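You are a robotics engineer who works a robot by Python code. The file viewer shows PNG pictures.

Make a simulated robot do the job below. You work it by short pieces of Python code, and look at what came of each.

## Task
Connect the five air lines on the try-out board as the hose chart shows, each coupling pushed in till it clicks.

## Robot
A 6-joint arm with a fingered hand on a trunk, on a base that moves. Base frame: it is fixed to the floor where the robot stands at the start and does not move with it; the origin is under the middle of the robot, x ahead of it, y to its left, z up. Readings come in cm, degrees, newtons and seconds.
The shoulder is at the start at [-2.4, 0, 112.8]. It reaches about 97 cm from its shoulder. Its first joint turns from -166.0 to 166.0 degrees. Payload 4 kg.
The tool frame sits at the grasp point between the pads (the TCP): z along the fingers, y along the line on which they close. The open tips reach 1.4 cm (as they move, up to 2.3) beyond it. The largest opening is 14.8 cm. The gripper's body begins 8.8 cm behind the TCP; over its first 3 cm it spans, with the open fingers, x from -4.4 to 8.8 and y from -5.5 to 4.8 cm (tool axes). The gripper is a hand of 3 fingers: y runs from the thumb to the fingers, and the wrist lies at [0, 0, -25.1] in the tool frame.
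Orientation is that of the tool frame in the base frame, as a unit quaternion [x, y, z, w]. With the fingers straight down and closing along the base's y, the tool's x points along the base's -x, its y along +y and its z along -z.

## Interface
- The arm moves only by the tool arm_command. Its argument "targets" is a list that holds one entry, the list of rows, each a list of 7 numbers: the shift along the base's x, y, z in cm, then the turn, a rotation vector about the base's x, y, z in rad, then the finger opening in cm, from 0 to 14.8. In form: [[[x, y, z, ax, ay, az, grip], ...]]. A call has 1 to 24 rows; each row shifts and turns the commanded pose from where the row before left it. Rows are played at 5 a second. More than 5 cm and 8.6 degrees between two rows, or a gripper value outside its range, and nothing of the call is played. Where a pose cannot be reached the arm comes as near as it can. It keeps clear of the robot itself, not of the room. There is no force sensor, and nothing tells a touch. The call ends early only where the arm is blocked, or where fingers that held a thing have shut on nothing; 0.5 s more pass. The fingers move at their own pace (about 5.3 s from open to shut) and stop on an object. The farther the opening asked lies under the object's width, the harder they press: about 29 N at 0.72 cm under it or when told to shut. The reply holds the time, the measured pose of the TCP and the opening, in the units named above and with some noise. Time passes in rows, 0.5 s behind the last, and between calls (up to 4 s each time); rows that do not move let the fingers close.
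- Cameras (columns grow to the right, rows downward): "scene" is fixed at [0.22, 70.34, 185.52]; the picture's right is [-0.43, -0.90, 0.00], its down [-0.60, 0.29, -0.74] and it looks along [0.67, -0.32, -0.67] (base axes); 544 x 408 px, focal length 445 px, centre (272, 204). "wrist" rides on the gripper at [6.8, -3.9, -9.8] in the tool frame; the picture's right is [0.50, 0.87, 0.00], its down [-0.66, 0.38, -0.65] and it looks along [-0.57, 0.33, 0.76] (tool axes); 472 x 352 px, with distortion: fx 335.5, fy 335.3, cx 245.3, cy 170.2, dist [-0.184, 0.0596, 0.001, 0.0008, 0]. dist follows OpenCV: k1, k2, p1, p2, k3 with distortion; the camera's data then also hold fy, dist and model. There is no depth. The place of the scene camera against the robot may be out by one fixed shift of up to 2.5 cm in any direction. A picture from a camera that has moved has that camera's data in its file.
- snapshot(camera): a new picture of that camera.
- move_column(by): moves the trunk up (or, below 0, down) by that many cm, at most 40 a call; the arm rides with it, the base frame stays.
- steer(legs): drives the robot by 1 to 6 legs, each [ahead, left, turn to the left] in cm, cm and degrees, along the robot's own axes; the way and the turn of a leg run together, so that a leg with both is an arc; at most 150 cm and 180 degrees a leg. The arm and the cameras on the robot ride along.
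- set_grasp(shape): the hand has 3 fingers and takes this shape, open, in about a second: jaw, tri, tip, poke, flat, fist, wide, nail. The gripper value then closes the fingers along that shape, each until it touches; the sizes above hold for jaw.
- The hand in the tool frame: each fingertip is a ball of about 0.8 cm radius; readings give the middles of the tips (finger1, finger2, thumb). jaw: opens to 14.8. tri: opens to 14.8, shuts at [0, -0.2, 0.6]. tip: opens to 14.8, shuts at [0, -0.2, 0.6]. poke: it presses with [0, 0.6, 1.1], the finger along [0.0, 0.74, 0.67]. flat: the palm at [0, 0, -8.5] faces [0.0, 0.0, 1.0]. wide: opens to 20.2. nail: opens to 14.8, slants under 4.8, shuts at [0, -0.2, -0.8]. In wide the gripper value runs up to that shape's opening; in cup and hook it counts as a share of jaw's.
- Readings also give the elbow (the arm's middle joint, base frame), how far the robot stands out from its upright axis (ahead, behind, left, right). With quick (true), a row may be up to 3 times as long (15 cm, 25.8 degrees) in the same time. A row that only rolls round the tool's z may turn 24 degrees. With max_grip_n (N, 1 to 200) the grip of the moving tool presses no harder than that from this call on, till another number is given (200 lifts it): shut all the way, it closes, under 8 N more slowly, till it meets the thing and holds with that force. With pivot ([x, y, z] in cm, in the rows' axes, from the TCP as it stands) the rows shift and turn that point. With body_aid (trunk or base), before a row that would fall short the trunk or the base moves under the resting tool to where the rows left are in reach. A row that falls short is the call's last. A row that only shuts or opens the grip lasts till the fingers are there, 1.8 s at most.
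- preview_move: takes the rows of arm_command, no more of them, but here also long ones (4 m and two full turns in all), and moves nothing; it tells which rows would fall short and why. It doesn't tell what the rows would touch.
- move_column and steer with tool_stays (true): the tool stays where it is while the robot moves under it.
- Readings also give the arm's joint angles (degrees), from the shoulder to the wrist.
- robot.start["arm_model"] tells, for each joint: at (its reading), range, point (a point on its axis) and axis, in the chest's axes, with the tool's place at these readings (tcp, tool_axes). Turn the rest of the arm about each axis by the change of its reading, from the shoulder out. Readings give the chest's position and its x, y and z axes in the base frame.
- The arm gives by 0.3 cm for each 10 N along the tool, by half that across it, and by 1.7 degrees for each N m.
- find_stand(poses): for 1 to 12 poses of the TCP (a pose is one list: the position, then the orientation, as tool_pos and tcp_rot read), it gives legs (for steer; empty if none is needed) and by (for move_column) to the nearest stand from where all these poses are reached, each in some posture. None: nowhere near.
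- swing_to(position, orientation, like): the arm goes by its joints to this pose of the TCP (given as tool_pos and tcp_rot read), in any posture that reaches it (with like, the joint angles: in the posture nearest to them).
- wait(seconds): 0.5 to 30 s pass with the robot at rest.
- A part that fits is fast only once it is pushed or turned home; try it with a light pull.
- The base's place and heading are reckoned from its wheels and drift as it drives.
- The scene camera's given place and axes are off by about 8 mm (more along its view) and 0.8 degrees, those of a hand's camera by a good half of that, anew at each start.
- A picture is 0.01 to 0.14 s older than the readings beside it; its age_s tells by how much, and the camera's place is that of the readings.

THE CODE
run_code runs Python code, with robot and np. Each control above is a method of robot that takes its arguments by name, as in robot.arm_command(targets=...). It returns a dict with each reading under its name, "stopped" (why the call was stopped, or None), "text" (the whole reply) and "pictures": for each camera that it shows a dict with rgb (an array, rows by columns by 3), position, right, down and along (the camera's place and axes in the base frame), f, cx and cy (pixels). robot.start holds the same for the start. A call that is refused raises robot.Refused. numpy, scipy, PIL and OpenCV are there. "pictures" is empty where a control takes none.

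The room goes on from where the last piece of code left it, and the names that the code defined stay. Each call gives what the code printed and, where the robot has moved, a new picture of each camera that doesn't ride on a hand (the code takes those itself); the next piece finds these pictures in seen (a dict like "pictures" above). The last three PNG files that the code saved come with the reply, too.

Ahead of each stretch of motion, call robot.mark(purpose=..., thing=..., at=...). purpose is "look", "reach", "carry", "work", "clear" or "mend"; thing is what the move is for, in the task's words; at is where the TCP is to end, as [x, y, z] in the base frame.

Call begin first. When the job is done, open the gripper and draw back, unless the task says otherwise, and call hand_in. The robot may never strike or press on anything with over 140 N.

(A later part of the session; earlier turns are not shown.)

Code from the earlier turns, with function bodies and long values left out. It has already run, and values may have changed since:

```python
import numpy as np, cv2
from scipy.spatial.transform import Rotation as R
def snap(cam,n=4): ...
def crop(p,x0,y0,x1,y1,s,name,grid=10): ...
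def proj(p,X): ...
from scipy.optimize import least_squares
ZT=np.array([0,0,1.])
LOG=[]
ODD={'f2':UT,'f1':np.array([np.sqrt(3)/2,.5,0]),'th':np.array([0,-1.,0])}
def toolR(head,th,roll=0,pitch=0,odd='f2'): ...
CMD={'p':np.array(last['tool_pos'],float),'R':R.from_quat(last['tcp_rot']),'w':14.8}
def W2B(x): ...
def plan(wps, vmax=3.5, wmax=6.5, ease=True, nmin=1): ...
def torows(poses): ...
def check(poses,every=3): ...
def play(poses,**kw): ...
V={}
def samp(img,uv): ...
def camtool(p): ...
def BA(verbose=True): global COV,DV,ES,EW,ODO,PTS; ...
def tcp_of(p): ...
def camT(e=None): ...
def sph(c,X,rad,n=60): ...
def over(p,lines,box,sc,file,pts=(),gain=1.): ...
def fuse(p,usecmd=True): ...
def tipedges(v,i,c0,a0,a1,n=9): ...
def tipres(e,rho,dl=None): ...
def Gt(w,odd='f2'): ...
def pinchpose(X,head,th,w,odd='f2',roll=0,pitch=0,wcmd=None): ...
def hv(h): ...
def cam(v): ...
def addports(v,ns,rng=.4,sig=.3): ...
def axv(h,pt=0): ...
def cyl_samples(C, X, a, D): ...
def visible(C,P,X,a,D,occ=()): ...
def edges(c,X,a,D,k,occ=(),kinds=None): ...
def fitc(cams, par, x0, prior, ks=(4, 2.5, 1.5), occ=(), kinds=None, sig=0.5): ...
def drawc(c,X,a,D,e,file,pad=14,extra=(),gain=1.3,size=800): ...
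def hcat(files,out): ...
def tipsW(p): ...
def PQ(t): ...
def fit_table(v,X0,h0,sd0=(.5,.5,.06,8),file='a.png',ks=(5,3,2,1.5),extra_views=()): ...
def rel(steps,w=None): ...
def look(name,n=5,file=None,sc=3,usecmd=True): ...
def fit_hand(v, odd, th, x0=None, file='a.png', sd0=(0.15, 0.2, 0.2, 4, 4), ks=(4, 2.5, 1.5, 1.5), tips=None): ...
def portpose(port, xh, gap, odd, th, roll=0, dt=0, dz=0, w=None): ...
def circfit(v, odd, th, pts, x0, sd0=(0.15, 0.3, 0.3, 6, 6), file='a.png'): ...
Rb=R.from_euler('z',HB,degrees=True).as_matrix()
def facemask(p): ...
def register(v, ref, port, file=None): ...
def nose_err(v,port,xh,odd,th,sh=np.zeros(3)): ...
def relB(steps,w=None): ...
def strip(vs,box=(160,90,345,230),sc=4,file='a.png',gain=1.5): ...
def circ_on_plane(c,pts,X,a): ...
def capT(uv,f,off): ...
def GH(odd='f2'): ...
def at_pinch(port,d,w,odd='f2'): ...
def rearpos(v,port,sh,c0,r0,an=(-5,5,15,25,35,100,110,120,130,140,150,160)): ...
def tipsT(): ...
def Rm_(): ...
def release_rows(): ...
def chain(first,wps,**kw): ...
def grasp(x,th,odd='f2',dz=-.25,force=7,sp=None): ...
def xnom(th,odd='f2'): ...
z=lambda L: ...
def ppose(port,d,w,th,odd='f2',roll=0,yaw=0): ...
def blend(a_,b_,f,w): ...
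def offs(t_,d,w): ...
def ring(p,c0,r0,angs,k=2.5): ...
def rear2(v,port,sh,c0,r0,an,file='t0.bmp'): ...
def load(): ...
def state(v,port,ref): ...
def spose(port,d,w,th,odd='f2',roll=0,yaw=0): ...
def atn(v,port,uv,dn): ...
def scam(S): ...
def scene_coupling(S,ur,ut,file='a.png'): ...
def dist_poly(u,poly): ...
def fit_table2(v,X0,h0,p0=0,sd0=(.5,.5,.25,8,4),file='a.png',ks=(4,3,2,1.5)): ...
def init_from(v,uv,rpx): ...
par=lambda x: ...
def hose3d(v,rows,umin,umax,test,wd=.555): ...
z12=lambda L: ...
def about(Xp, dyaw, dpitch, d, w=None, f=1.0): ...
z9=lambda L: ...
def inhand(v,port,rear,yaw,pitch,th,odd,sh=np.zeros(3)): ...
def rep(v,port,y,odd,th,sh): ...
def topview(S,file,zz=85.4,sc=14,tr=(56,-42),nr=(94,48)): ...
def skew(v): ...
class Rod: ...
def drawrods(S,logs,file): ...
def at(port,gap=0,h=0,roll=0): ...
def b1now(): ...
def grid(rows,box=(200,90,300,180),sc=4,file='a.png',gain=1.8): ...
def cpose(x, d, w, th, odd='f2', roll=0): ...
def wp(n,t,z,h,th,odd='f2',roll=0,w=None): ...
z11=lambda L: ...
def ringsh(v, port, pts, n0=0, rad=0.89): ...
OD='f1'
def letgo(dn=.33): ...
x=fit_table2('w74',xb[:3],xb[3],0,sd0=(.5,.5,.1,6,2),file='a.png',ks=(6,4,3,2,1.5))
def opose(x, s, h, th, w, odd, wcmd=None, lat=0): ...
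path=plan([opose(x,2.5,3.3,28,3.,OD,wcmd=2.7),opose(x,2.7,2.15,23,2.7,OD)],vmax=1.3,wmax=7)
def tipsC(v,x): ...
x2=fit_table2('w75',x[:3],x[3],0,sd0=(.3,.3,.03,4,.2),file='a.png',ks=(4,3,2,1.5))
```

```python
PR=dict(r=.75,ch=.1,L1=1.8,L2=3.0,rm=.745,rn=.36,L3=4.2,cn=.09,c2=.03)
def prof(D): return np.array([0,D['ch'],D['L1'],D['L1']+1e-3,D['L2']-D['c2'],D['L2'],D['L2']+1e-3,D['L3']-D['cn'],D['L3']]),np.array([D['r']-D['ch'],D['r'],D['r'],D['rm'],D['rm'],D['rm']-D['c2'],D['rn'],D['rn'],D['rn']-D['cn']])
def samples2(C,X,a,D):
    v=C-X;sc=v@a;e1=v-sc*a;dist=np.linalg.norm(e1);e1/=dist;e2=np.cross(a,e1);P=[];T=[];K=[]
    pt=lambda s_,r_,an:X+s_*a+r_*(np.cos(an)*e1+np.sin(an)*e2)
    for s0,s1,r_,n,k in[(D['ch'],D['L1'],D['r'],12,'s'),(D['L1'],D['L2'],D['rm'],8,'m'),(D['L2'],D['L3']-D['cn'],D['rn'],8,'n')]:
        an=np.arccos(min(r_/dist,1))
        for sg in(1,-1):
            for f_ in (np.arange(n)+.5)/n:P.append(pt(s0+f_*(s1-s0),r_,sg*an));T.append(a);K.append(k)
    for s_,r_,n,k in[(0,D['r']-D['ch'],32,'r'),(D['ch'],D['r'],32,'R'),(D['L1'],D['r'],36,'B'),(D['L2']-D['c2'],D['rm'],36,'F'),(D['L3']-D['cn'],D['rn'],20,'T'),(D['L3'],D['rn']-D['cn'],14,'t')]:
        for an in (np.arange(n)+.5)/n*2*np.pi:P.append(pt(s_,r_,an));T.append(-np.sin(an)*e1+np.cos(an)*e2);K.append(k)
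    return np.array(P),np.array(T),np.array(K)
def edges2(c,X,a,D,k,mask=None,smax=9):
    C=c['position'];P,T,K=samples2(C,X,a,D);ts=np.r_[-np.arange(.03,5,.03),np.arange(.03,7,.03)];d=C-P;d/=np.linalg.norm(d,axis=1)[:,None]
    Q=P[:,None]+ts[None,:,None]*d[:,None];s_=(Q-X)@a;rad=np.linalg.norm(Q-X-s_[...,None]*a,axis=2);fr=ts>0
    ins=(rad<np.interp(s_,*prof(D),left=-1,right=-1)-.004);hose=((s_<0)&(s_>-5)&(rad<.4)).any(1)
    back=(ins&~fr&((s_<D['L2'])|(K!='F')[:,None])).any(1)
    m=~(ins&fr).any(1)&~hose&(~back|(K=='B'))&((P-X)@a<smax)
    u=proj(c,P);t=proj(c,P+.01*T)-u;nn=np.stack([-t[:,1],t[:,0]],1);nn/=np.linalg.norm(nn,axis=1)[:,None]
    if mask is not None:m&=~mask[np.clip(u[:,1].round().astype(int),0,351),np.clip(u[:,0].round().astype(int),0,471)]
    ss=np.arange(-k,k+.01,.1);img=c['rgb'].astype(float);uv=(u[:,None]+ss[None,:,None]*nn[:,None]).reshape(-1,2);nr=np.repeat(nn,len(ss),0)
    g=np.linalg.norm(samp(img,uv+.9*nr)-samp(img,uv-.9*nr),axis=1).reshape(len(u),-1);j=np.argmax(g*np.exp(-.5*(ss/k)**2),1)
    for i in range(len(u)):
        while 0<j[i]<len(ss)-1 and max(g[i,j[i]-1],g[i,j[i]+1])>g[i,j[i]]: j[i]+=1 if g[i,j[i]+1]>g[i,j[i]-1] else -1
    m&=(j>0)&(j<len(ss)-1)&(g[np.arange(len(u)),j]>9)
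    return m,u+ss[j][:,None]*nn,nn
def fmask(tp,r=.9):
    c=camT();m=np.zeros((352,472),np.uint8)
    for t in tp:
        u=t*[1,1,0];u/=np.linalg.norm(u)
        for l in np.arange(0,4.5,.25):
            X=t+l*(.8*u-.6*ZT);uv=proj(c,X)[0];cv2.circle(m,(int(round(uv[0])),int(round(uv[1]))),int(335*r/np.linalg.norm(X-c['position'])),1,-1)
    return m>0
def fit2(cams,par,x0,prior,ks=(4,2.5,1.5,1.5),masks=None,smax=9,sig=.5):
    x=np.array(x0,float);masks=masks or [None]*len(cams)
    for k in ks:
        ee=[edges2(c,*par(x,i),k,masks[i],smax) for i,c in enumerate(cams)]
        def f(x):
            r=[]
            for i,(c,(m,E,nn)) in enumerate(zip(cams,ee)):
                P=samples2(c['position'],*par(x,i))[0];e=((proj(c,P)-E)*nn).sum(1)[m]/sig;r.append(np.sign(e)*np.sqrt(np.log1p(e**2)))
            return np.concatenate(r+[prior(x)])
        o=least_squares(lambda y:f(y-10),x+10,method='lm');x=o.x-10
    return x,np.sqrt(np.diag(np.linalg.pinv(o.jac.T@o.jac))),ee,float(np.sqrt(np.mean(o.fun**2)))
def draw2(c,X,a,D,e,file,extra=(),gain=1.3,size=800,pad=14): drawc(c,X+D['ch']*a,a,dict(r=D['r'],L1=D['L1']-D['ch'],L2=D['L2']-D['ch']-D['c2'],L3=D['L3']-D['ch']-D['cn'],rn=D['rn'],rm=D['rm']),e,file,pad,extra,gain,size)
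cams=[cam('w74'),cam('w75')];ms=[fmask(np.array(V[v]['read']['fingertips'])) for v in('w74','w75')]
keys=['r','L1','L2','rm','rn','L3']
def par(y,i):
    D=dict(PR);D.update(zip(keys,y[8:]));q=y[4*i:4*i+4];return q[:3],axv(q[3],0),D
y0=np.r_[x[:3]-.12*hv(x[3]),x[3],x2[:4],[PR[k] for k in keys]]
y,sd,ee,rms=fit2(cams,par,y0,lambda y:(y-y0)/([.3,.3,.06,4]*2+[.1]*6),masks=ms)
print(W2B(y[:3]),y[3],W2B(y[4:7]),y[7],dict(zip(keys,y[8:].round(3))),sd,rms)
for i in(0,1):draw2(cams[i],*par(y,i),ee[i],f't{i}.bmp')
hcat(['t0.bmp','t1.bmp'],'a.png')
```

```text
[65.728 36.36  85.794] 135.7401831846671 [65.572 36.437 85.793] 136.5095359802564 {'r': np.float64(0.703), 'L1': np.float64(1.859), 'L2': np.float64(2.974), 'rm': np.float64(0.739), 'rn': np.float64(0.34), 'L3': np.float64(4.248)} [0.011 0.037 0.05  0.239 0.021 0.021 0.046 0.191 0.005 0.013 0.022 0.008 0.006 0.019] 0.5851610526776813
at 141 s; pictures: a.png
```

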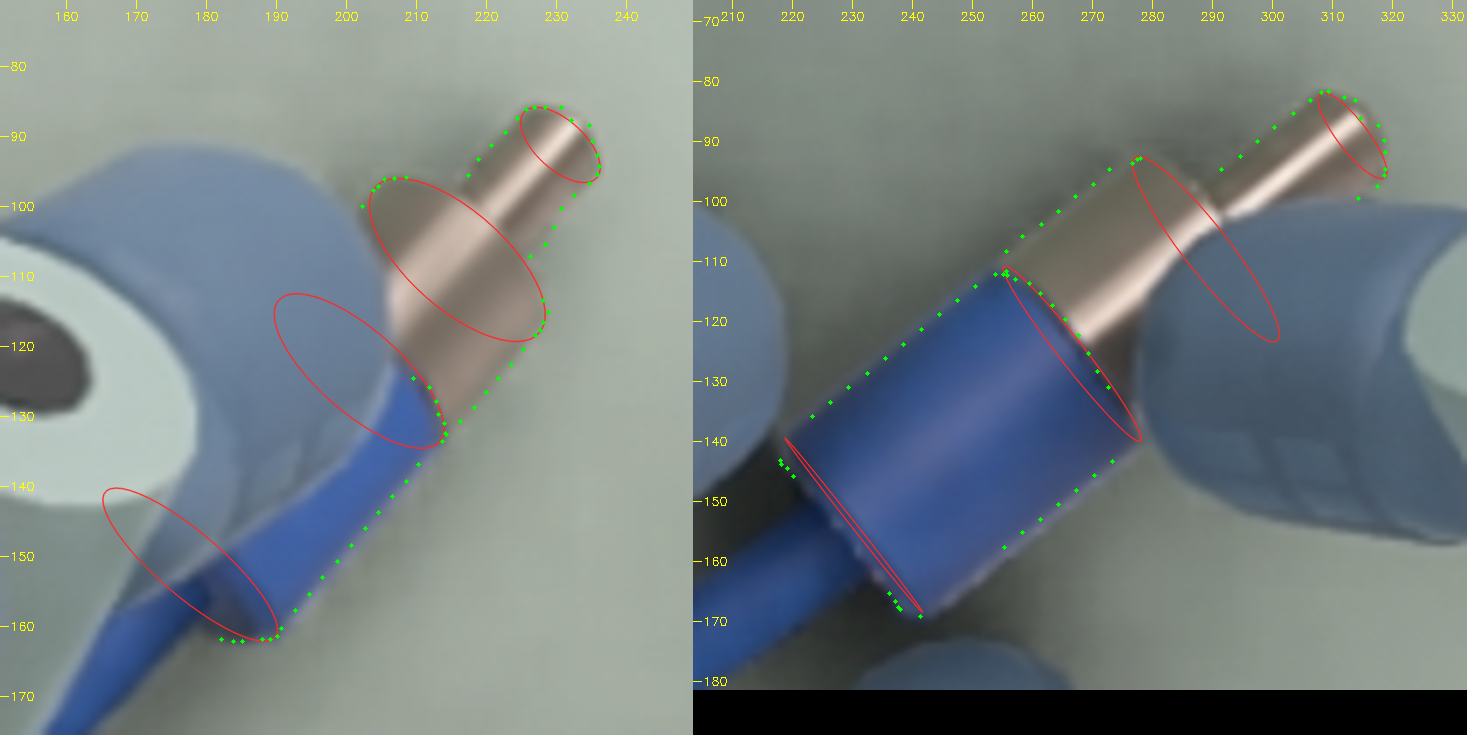

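```python
PR.update(r=.715,L1=1.84,L2=2.98,rm=.74,rn=.345,L3=4.24)
def fit_w(v,x0,sd0=(.4,.4,.5,4,10),file='a.png',ks=(5,3,2,1.5),table=True):
    c=cam(v);par=lambda y,i:(y[:3],axv(y[3],y[4]),PR)
    def pri(y):
        sp_,cp_=np.sin(np.radians(y[4])),np.cos(np.radians(y[4]));return np.r_[(y-x0)/sd0,table*(min(y[2],y[2]+2.98*sp_)-.75*cp_-85.03)/.05]
    y,sd,ee,rms=fit2([c],par,x0,pri,ks,[fmask(tipsT())]);print('coupling',W2B(y[:3]),'heading,pitch',y[3:].round(1),'sd',sd,'rms',round(rms,2),'n',ee[0][0].sum());draw2(c,*par(y,0),ee[0],file,pad=30);return y
x75=np.r_[y[4:8],0]
def relC(h,steps,w=None): return rel([hv(h)*s_[0]+hv(h+90)*s_[1]+np.array([0,0,s_[2]]) for s_ in steps],w)
def turnC(h,Xp,dth,d,w,base=None):
    # lean the hand back by dth about world point Xp, then shift by d (along, left, up)
    P,Q,_=base or (CMD['p'],CMD['R'],0);T=R.from_rotvec(-hv(h+90)*np.radians(dth));return (Xp+T.apply(P-Xp)+hv(h)*d[0]+hv(h+90)*d[1]+[0,0,d[2]],T*Q,w)
Xo=CMD['p']+CMD['R'].apply(2.1*ODD[OD]+.6*ZT);h=135.5
play([turnC(h,Xo,dt_,d_,2.7) for dt_,d_ in[(-1,[.3,-.2,-.05]),(-2,[.4,-.2,-.4]),(-2,[.7,-.2,-.43]),(-2,[.95,-.2,-.43])]])
look('w76',usecmd=False);print(load());strip(['w75','w76'],(170,65,340,215),5,'b.png',gain=1.2)
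x2=fit_w('w76',x75+np.r_[hv(h)*.3+[0,0,.5],0,-10]);tipsC('w76',x2)
```

```text
stopped None | t 142.3 pos [52.54, 53.69, 86.83] rot [0.129, 0.975, 0.111, -0.143] w 2.67 
 tips [[1.92, 1.08, 0.6], [-1.73, 1.0, 0.59], [0.06, -2.02, 0.52]] q [-20.4, 20.8, 0.0, 94.3, 19.3, 58.8, -50.1]
 err(board) [-0.08 -0.16  0.29] [-0.09 -0.13  0.14]
2
coupling [65.276 36.733 86.039] heading,pitch [133.9  -3.9] sd [0.024 0.03  0.061 0.694 1.184] rms 0.74 n 35
tips in coupling [[3.11, -0.11, 1.28], [0.18, -1.95, -0.01], [0.1, 1.59, 0.08]] z [2.08 0.99 1.09]
at 142 s; pictures: scene, b.png, a.png
```

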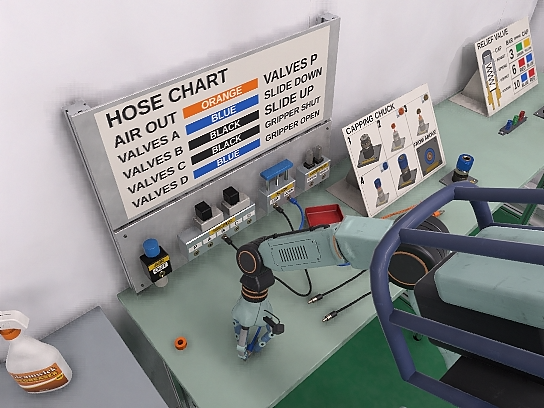

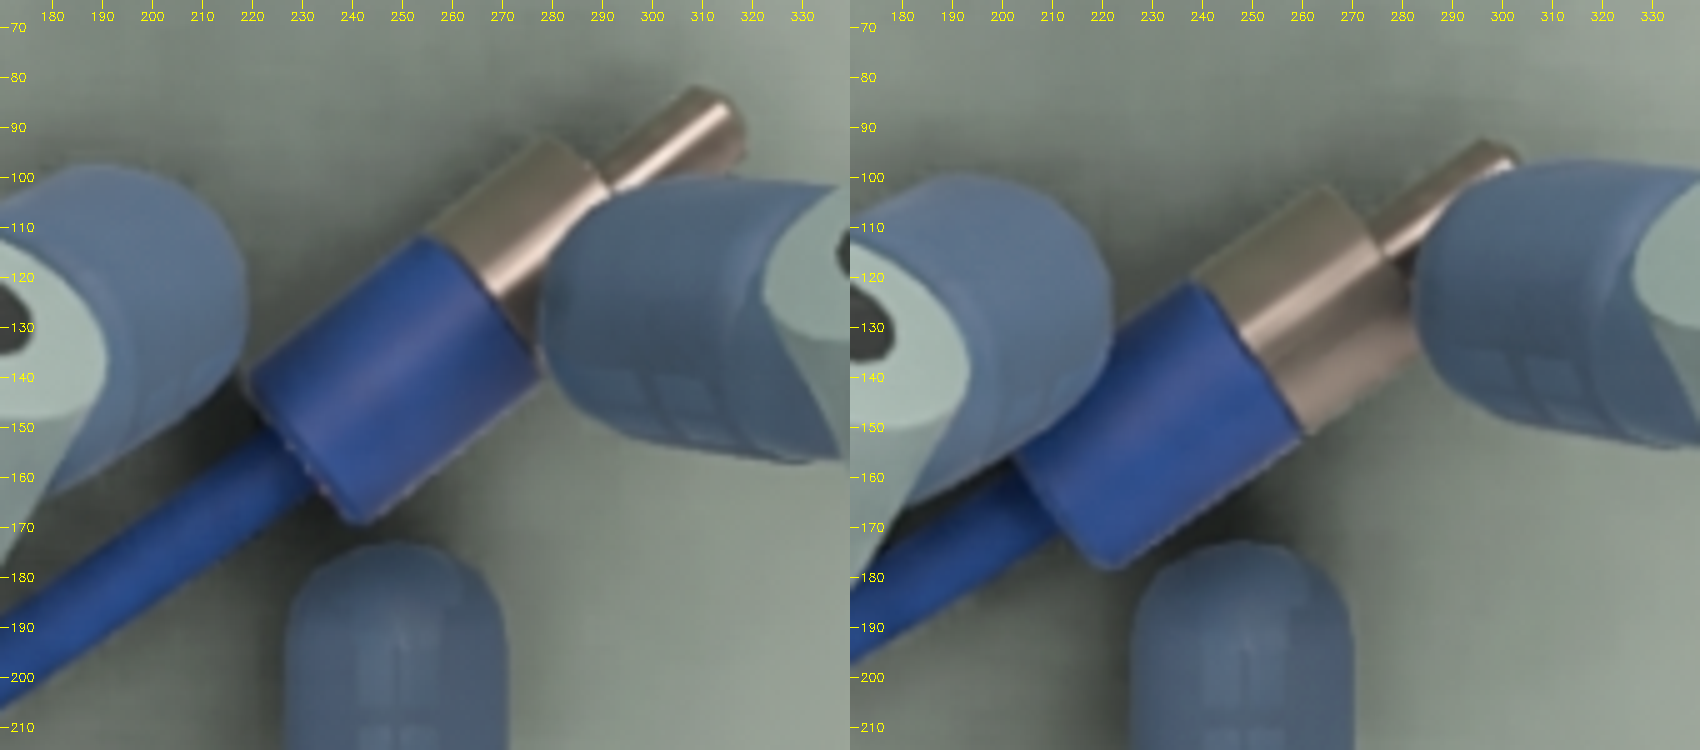

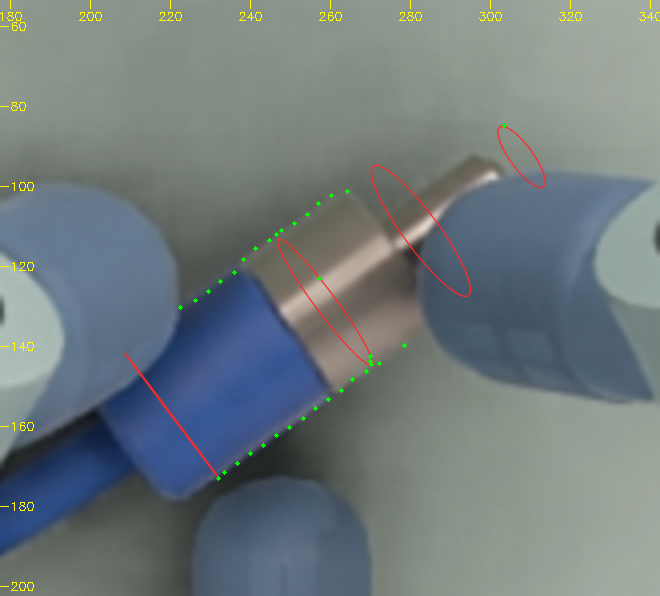

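```python
x2=fit_w('w76',x75+np.r_[hv(h)*-.05,-1,0]);tipsC('w76',x2)
S=snap('scene',10);crop(S,220,320,280,370,16,'b.png',5)
```

```text
coupling [65.583 36.449 85.804] heading,pitch [134.7  -0.1] sd [0.017 0.021 0.039 0.409 0.66 ] rms 0.71 n 68
tips in coupling [[3.58, -0.03, 1.31], [0.55, -1.82, 0.22], [0.53, 1.71, 0.31]] z [2.08 0.99 1.09]
at 142 s; pictures: scene, a.png, b.png
```

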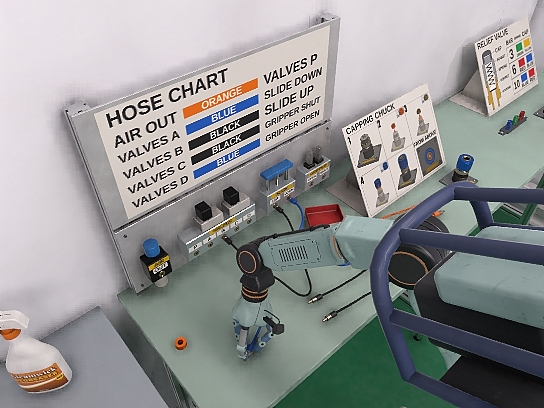

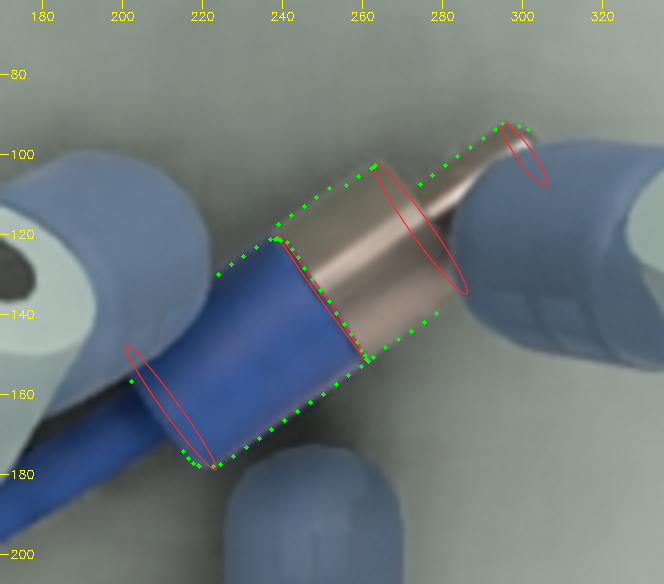

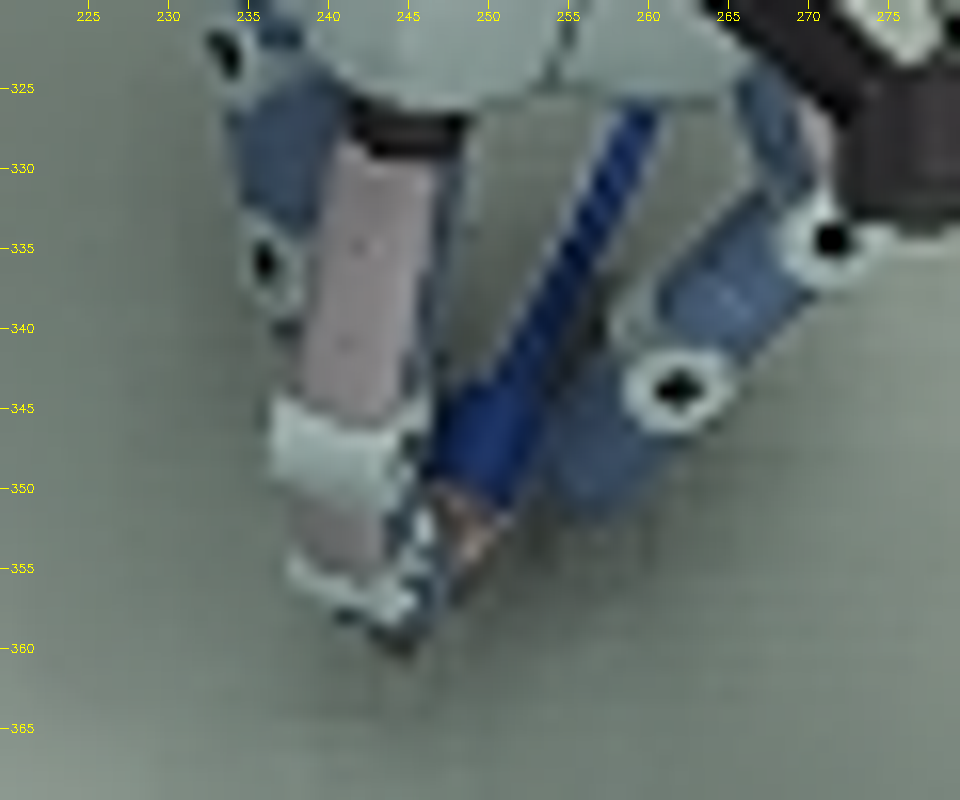

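```python
Xp=CMD['p']+CMD['R'].apply(-1.05*ODD[OD]+.6*ZT);h=134.8
play([turnC(h,Xp,dt_,d_,2.7) for dt_,d_ in[(-1.5,[.45,0,.05]),(-6,[.57,0,.08]),(-10.5,[.68,0,.08])]])
look('w77',usecmd=False);print(load());strip(['w76','w77'],(170,65,340,215),5,'b.png',gain=1.2)
x3=fit_w('w77',x2+np.r_[hv(h)*.25+[0,0,.6],0,-12]);tipsC('w77',x3)
```

```text
stopped None | t 143.4 pos [51.91, 54.43, 86.81] rot [0.129, 0.987, 0.057, -0.071] w 2.64 
 tips [[1.92, 1.08, 0.6], [-1.91, 1.16, 0.6], [-0.09, -2.21, 0.56]] q [-26.6, 19.4, 0.0, 95.3, 6.2, 55.3, -36.9]
 err(board) [-0.08 -0.01  0.35] [ 0.06 -0.21  0.31]
1
coupling [65.45  36.644 86.394] heading,pitch [134.7 -11.3] sd [0.018 0.011 0.03  0.427 0.671] rms 0.66 n 71
tips in coupling [[4.23, -0.08, 1.07], [1.17, -1.95, -0.14], [1.14, 1.87, -0.16]] z [1.59 1.   0.99]
at 143 s; pictures: scene, b.png, a.png
```

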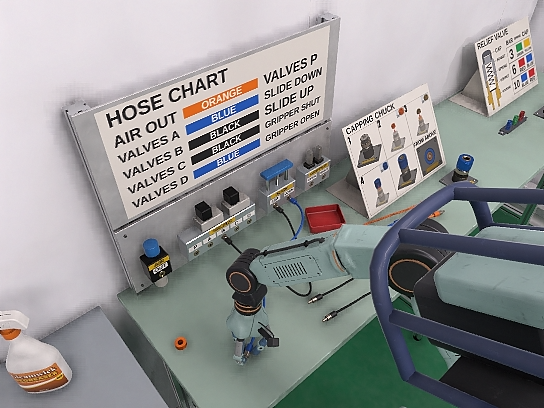

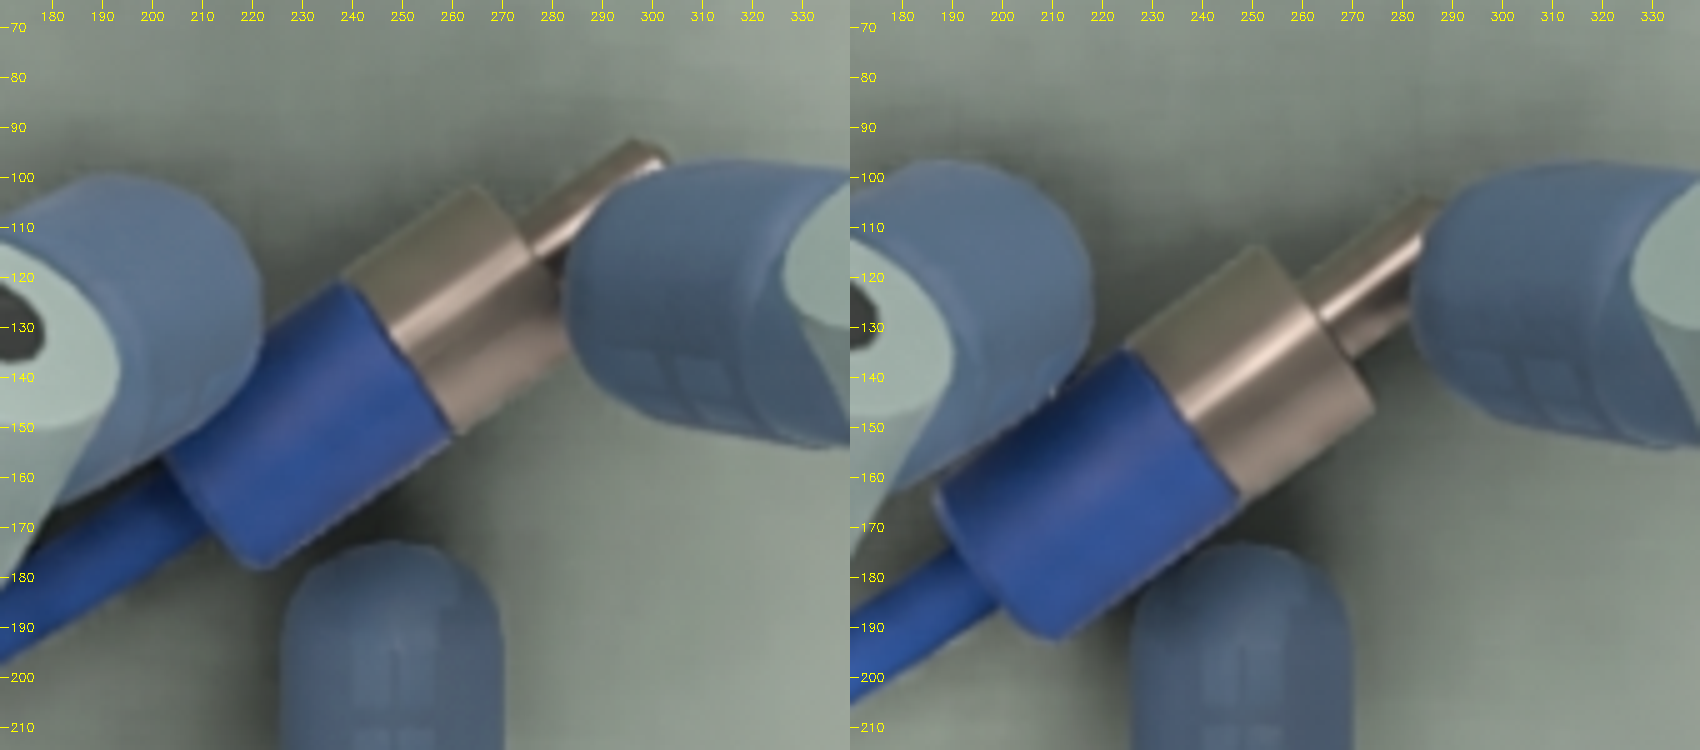

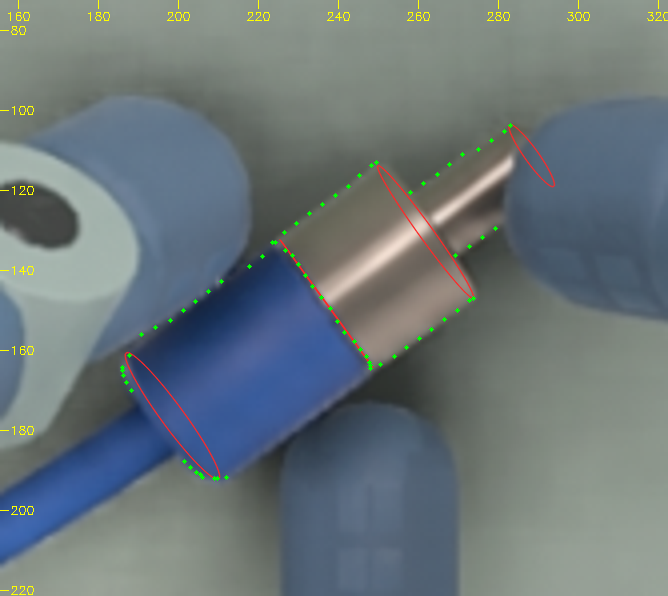

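```python
play([relC(h,[d_],w_)[0] for d_,w_ in[([-.15,0,-.2],2.7),([-.35,0,-.35],2.7),([-.4,0,-.4],2.2),([-.4,0,-.42],1.5),([-.4,0,-.42],1.5)]],max_grip_n=3)
look('w78',usecmd=False);print(load());strip(['w77','w78'],(170,65,340,215),5,'b.png',gain=1.2)
x4=fit_w('w78',x3+np.r_[hv(h)*-.15+[0,0,.2],0,-4]);tipsC('w78',x4)
```

```text
stopped None | t 144.6 pos [52.01, 54.06, 86.54] rot [0.132, 0.987, 0.053, -0.072] w 2.71 
 tips [[1.68, 0.98, 0.49], [-1.42, 0.75, 0.44], [-0.05, -1.81, 0.41]] q [-26.2, 19.7, 0.0, 95.3, 6.2, 55.4, -37.0]
 err(board) [-0.28 -0.04  0.5 ] [-0.34  0.1   0.01]
8
coupling [65.482 36.516 86.536] heading,pitch [131. -15.] sd [0.042 0.037 0.098 1.288 2.153] rms 0.73 n 17
tips in coupling [[3.67, 0.3, 0.88], [1.27, -1.16, -0.18], [1.0, 1.73, -0.23]] z [1.41 1.01 1.02]
at 145 s; pictures: scene, b.png, a.png
```

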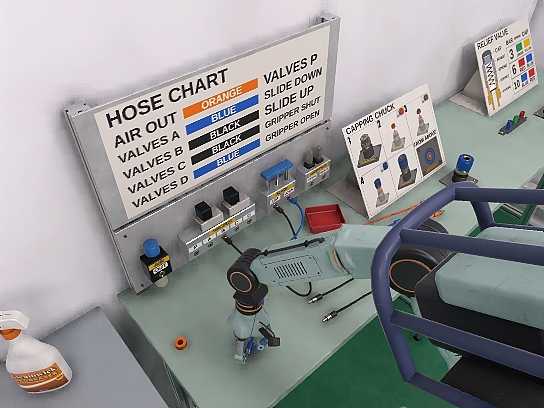

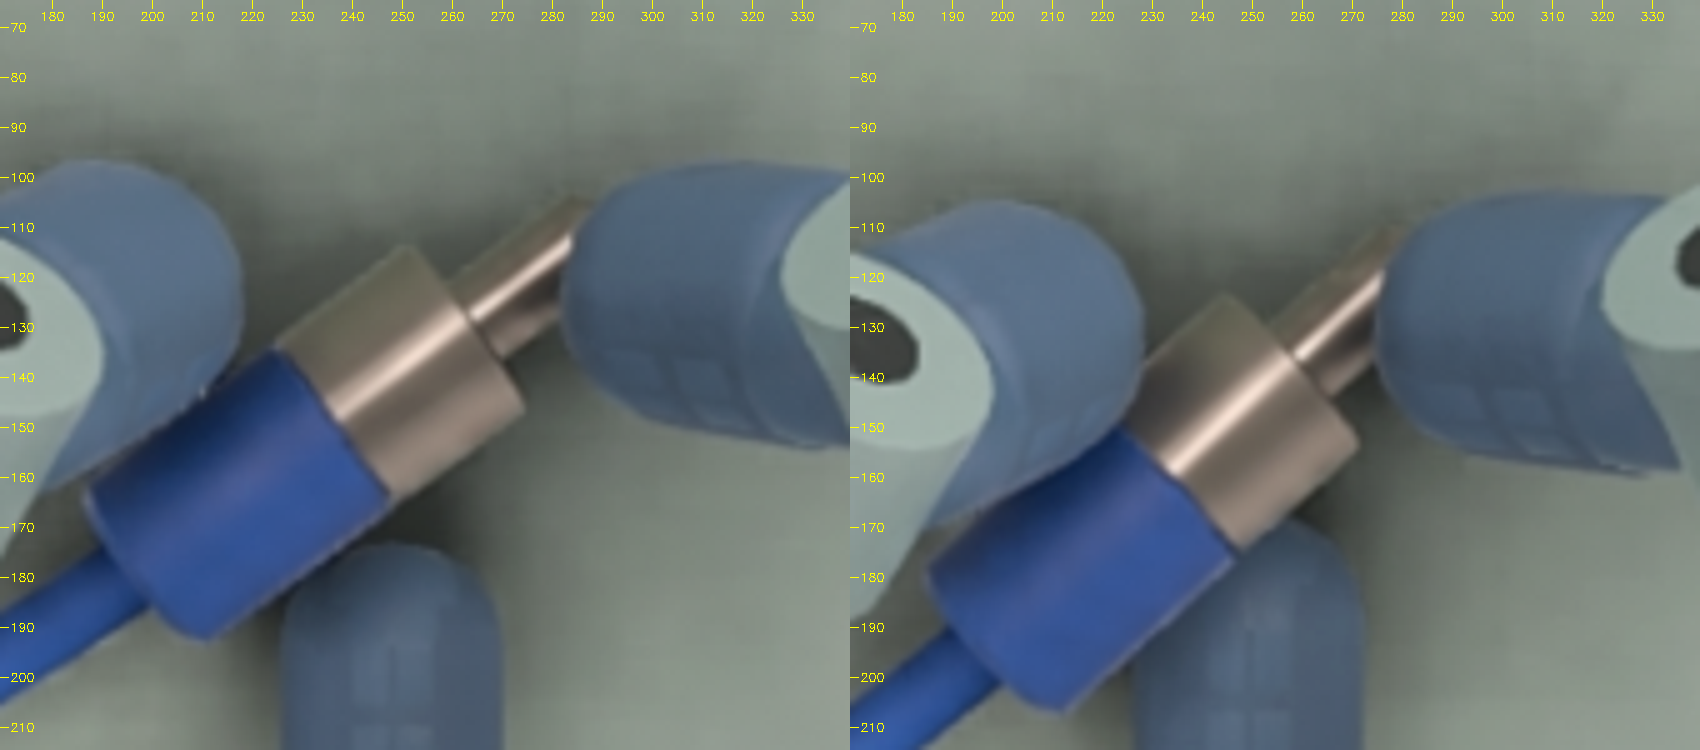

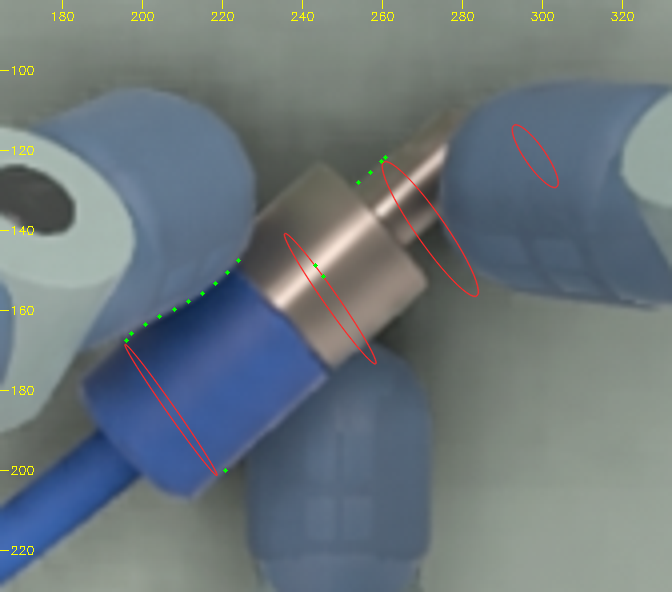

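```python
def init2(c,par,x0,sd0,ur,uf,sr=0.05):
    def f(y):
        X,a,D=par(y,0);return np.r_[(proj(c,np.array([X+sr*a,X+D['L2']*a]))-[ur,uf]).ravel()/.7,(y-x0)/sd0]
    return least_squares(f,x0).x
pw=lambda y,i:(y[:3],axv(y[3],y[4]),PR)
x4=fit_w('w78',init2(cam('w78'),pw,x3+np.r_[hv(h)*-.6+[0,0,.3],0,-6],(.5,.5,.15,8,3),(197,192.5),(258,138.5)),ks=(3,2,1.5));tipsC('w78',x4)
```

```text
coupling [65.777 36.203 86.539] heading,pitch [140.3 -14.9] sd [0.023 0.011 0.035 0.493 0.809] rms 0.69 n 48
tips in coupling [[4.08, -0.25, 0.97], [1.48, -1.27, -0.12], [1.67, 1.62, -0.06]] z [1.41 1.01 1.02]
at 145 s; pictures: scene, a.png
```

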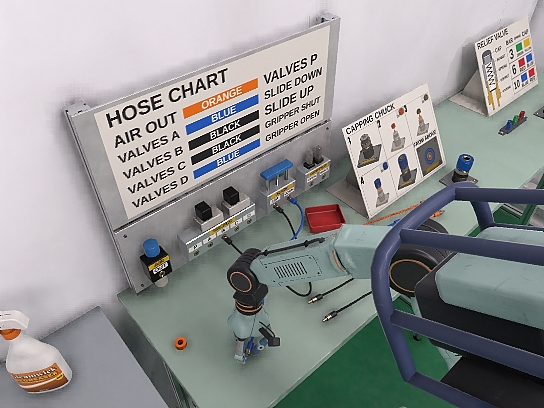

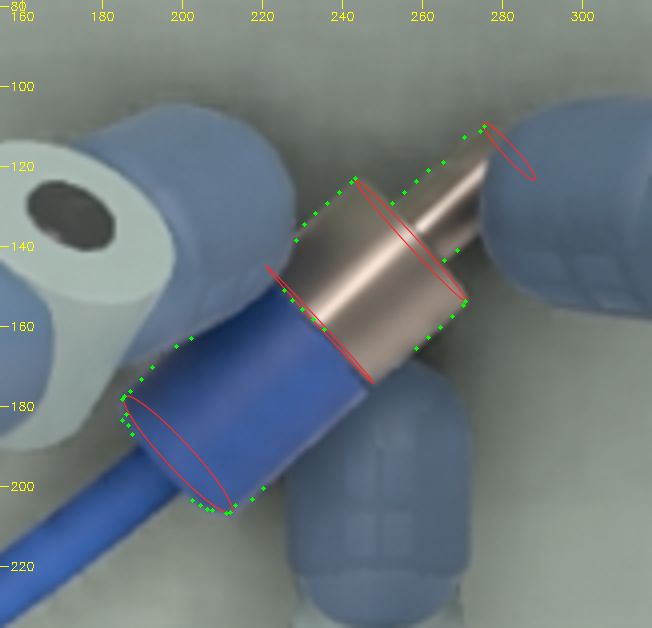

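```python
print(CMD['p'],np.degrees(np.arccos(-CMD['R'].apply(ZT)[2])))
c0=(CMD['p'],CMD['R'],CMD['w'])
P1=CMD['p']+hv(h)*-.35+hv(h+90)*.05;P1[2]=86.45;t1=(P1,R.from_matrix(toolR(136,4.5,0,0,OD)),3.7)
play([blend(c0,t1,f,w_) for f,w_ in[(.1,3.0),(.4,3.4),(.8,3.7),(1,3.7)]],max_grip_n=3)
look('w79',usecmd=False);print(load());strip(['w78','w79'],(150,65,350,235),4,'b.png',gain=1.2)
```

```text
[52.267 54.172 86.043] 10.500206222524046
stopped None | t 145.9 pos [52.46, 53.88, 86.6] rot [0.121, 0.992, 0.022, -0.033] w 3.93 
 tips [[2.17, 1.31, 0.45], [-2.19, 1.38, 0.51], [0.02, -2.65, 0.47]] q [-28.7, 19.4, 0.0, 95.3, -1.4, 55.2, -31.6]
 err(board) [-0.02 -0.    0.15] [-0.1   0.24  0.1 ]
0
at 146 s; pictures: scene, b.png
```

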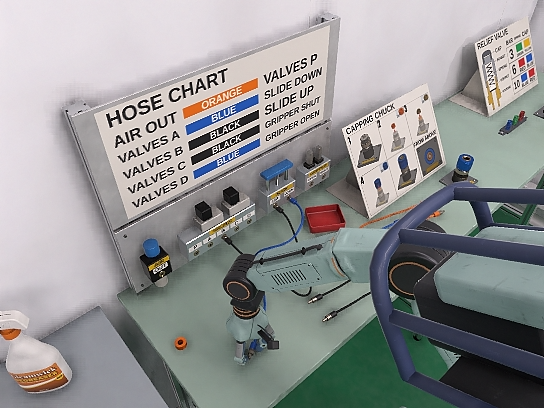

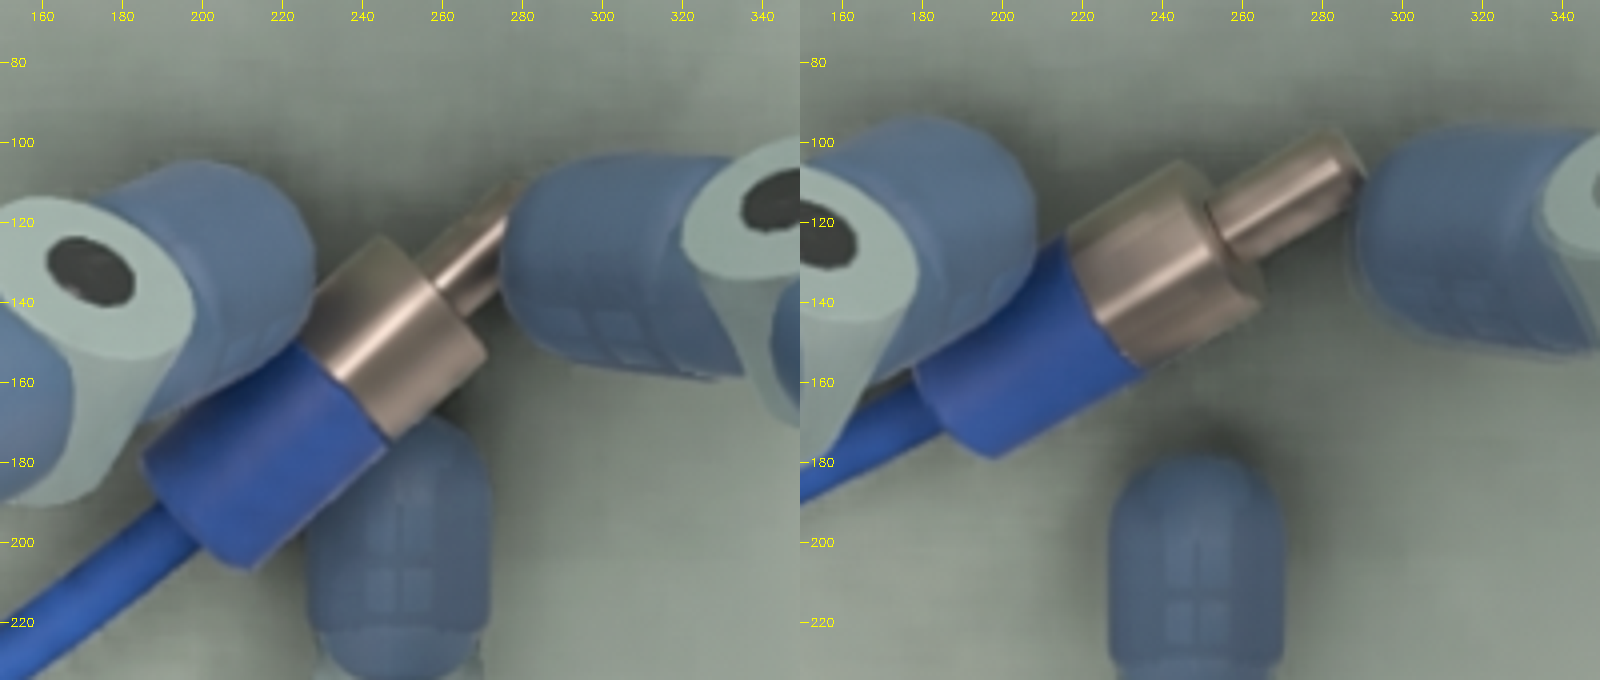

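```python
look('w80',usecmd=False)
x5=fit_w('w80',init2(cam('w80'),pw,x2,(.5,.5,.03,8,.5),(187,164),(253,124)),ks=(3,2,1.5));tipsC('w80',x5);print(tipsT(),load())
over(V['w80'],[],(140,65,360,250),5,'b.png',gain=1.2)
```

```text
coupling [65.525 35.62  85.854] heading,pitch [140.4   1.2] sd [0.021 0.013 0.029 0.374 0.587] rms 0.67 n 69
tips in coupling [[4.72, -0.74, 0.28], [0.84, -2.65, 0.16], [1.1, 1.59, 0.17]] z [1.21 1.   1.02]
[[ 2.278  1.067  0.548]
 [-2.042  1.111  0.456]
 [ 0.022 -2.599  0.451]] 0
at 146 s; pictures: scene, a.png, b.png
```

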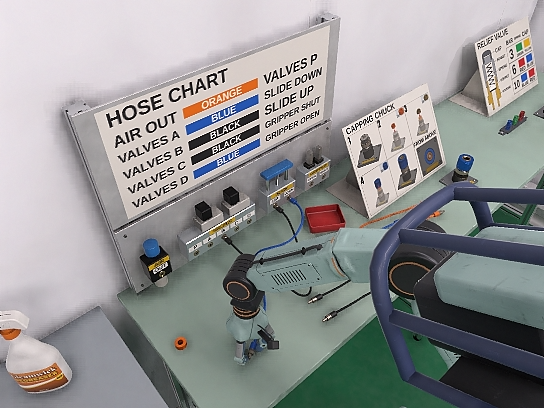

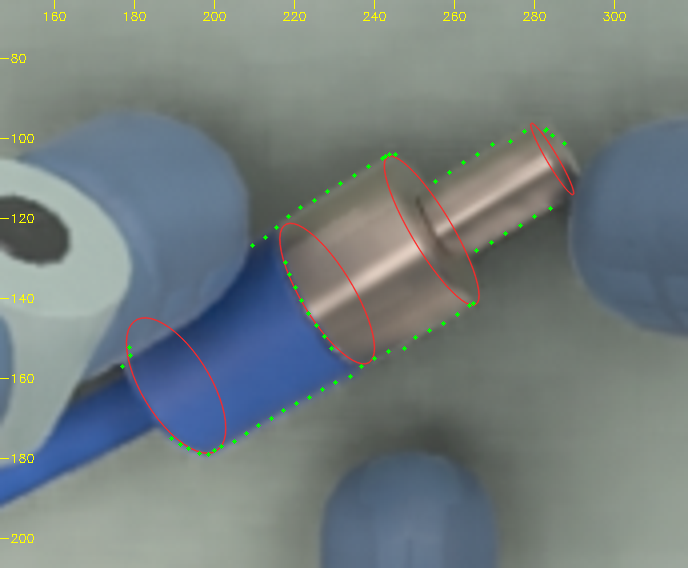

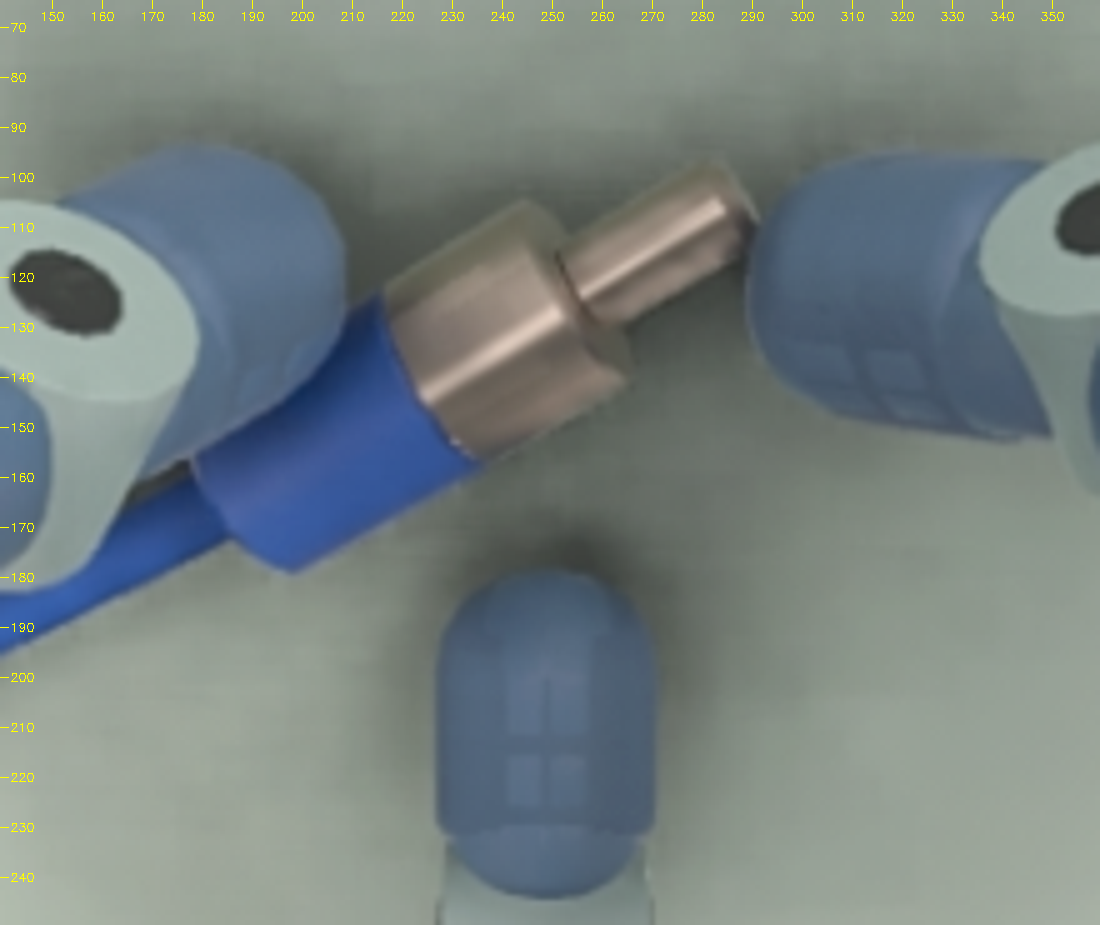

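```python
robot.mark(purpose='mend',thing='other coupling of the blue hose',at=[float(v) for v in opose(x5,4.15,1.1,8,3.7,OD)[0]])
h=x5[3];cb=Rb@np.array([.08,.04,0])
def op(*a,**k):
    t=opose(*a,**k);return (t[0]+cb,R.from_matrix(t[1]),t[2])
c0=(CMD['p'],CMD['R'],CMD['w'])
path=[offs(blend(c0,op(x5,3.9,1.2,8,3.7,OD),.15,3.7),[0,0,.9],3.7),op(x5,3.9,2.25,8,3.7,OD),op(x5,3.88,1.75,8,3.7,OD),op(x5,4.02,1.4,8,3.7,OD),op(x5,4.15,1.1,8,3.7,OD)]
play(path,max_grip_n=3)
look('w81',usecmd=False);print(load(),tipsT());strip(['w80','w81'],(150,65,350,235),4,'b.png',gain=1.2)
x6=fit_w('w81',x5+np.r_[hv(h)*.28+[0,0,.65],0,-15]);tipsC('w81',x6)
```

```text
stopped None | t 147.7 pos [52.55, 52.67, 86.72] rot [0.084, 0.994, 0.039, -0.054] w 3.68 
 tips [[2.37, 1.38, 0.62], [-2.26, 1.27, 0.62], [0.04, -2.7, 0.62]] q [-26.0, 18.8, 0.0, 96.2, 3.1, 55.6, -40.9]
 err(board) [-0.03 -0.19  0.36] [-0.22 -0.32 -0.12]
4 [[ 2.317  1.141  0.519]
 [-2.276  1.174  0.568]
 [ 0.085 -2.874  0.571]]
coupling [65.44  35.89  86.264] heading,pitch [140.2  -9.5] sd [0.041 0.054 0.099 1.32  1.886] rms 0.62 n 18
tips in coupling [[3.53, 0.27, 0.89], [-0.24, -2.06, -0.32], [-0.22, 2.62, -0.33]] z [1.53 0.96 0.95]
at 148 s; pictures: scene, b.png, a.png
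```

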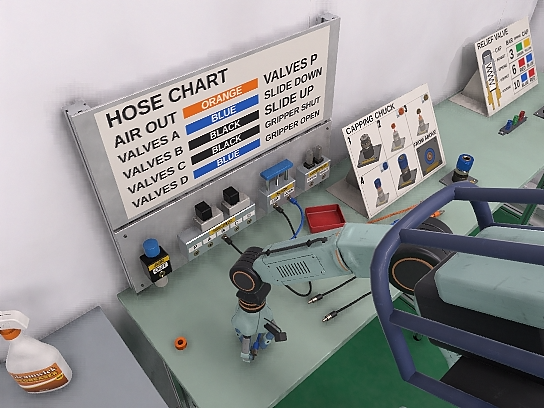

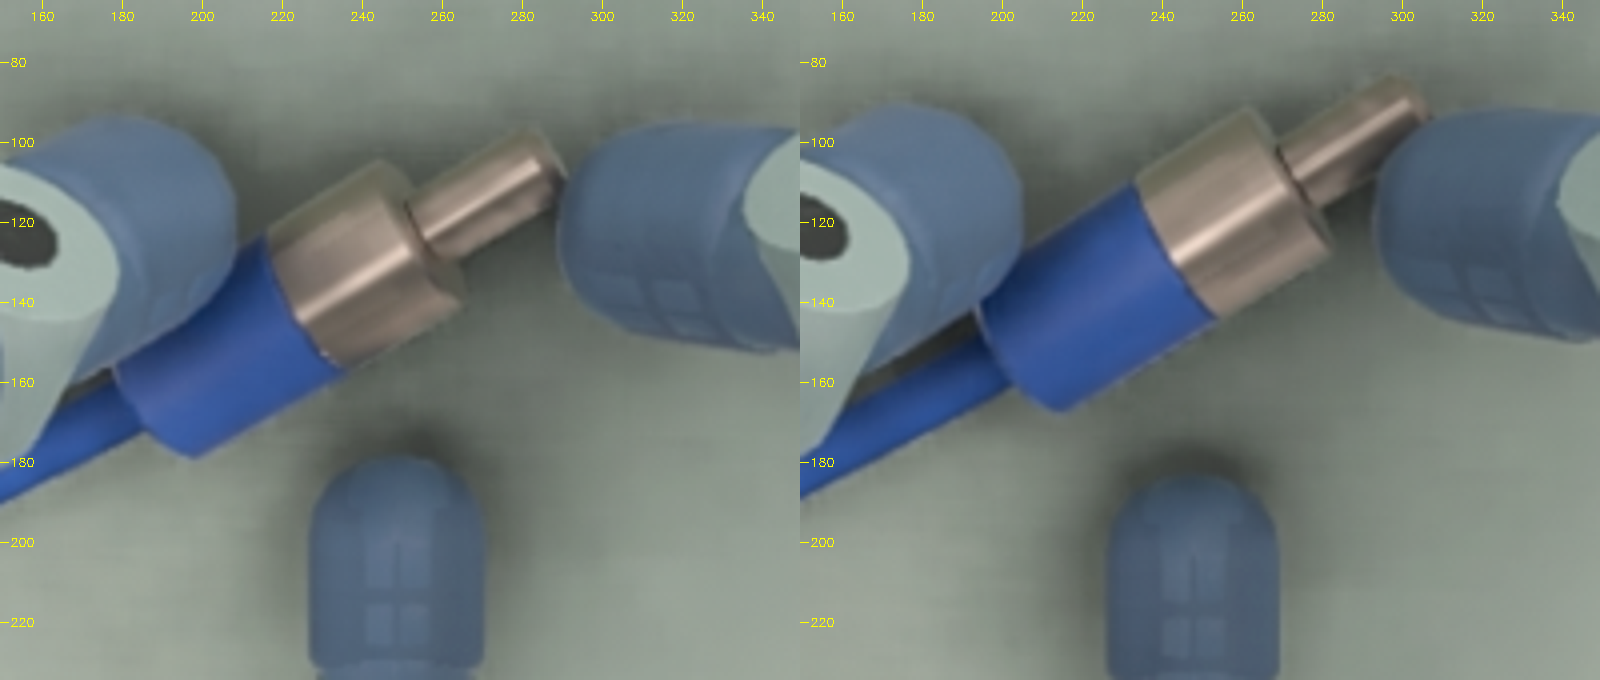

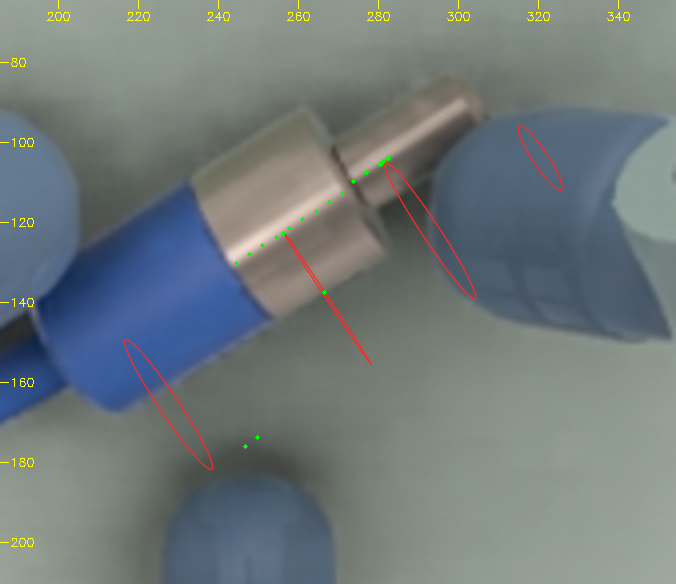

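```python
x6=fit_w('w81',init2(cam('w81'),pw,x5,(.5,.5,.1,8,2),(203,153.5),(271,109)),ks=(3,2,1.5));tipsC('w81',x6)
S=snap('scene',10);crop(S,220,320,280,370,16,'b.png',5)
```

```text
coupling [65.095 35.108 85.792] heading,pitch [143.7   0.6] sd [0.016 0.014 0.027 0.38  0.62 ] rms 0.59 n 68
tips in coupling [[4.05, -0.71, 0.72], [-0.01, -2.79, 0.2], [0.29, 1.88, 0.18]] z [1.53 0.96 0.95]
at 148 s; pictures: scene, a.png, b.png
```

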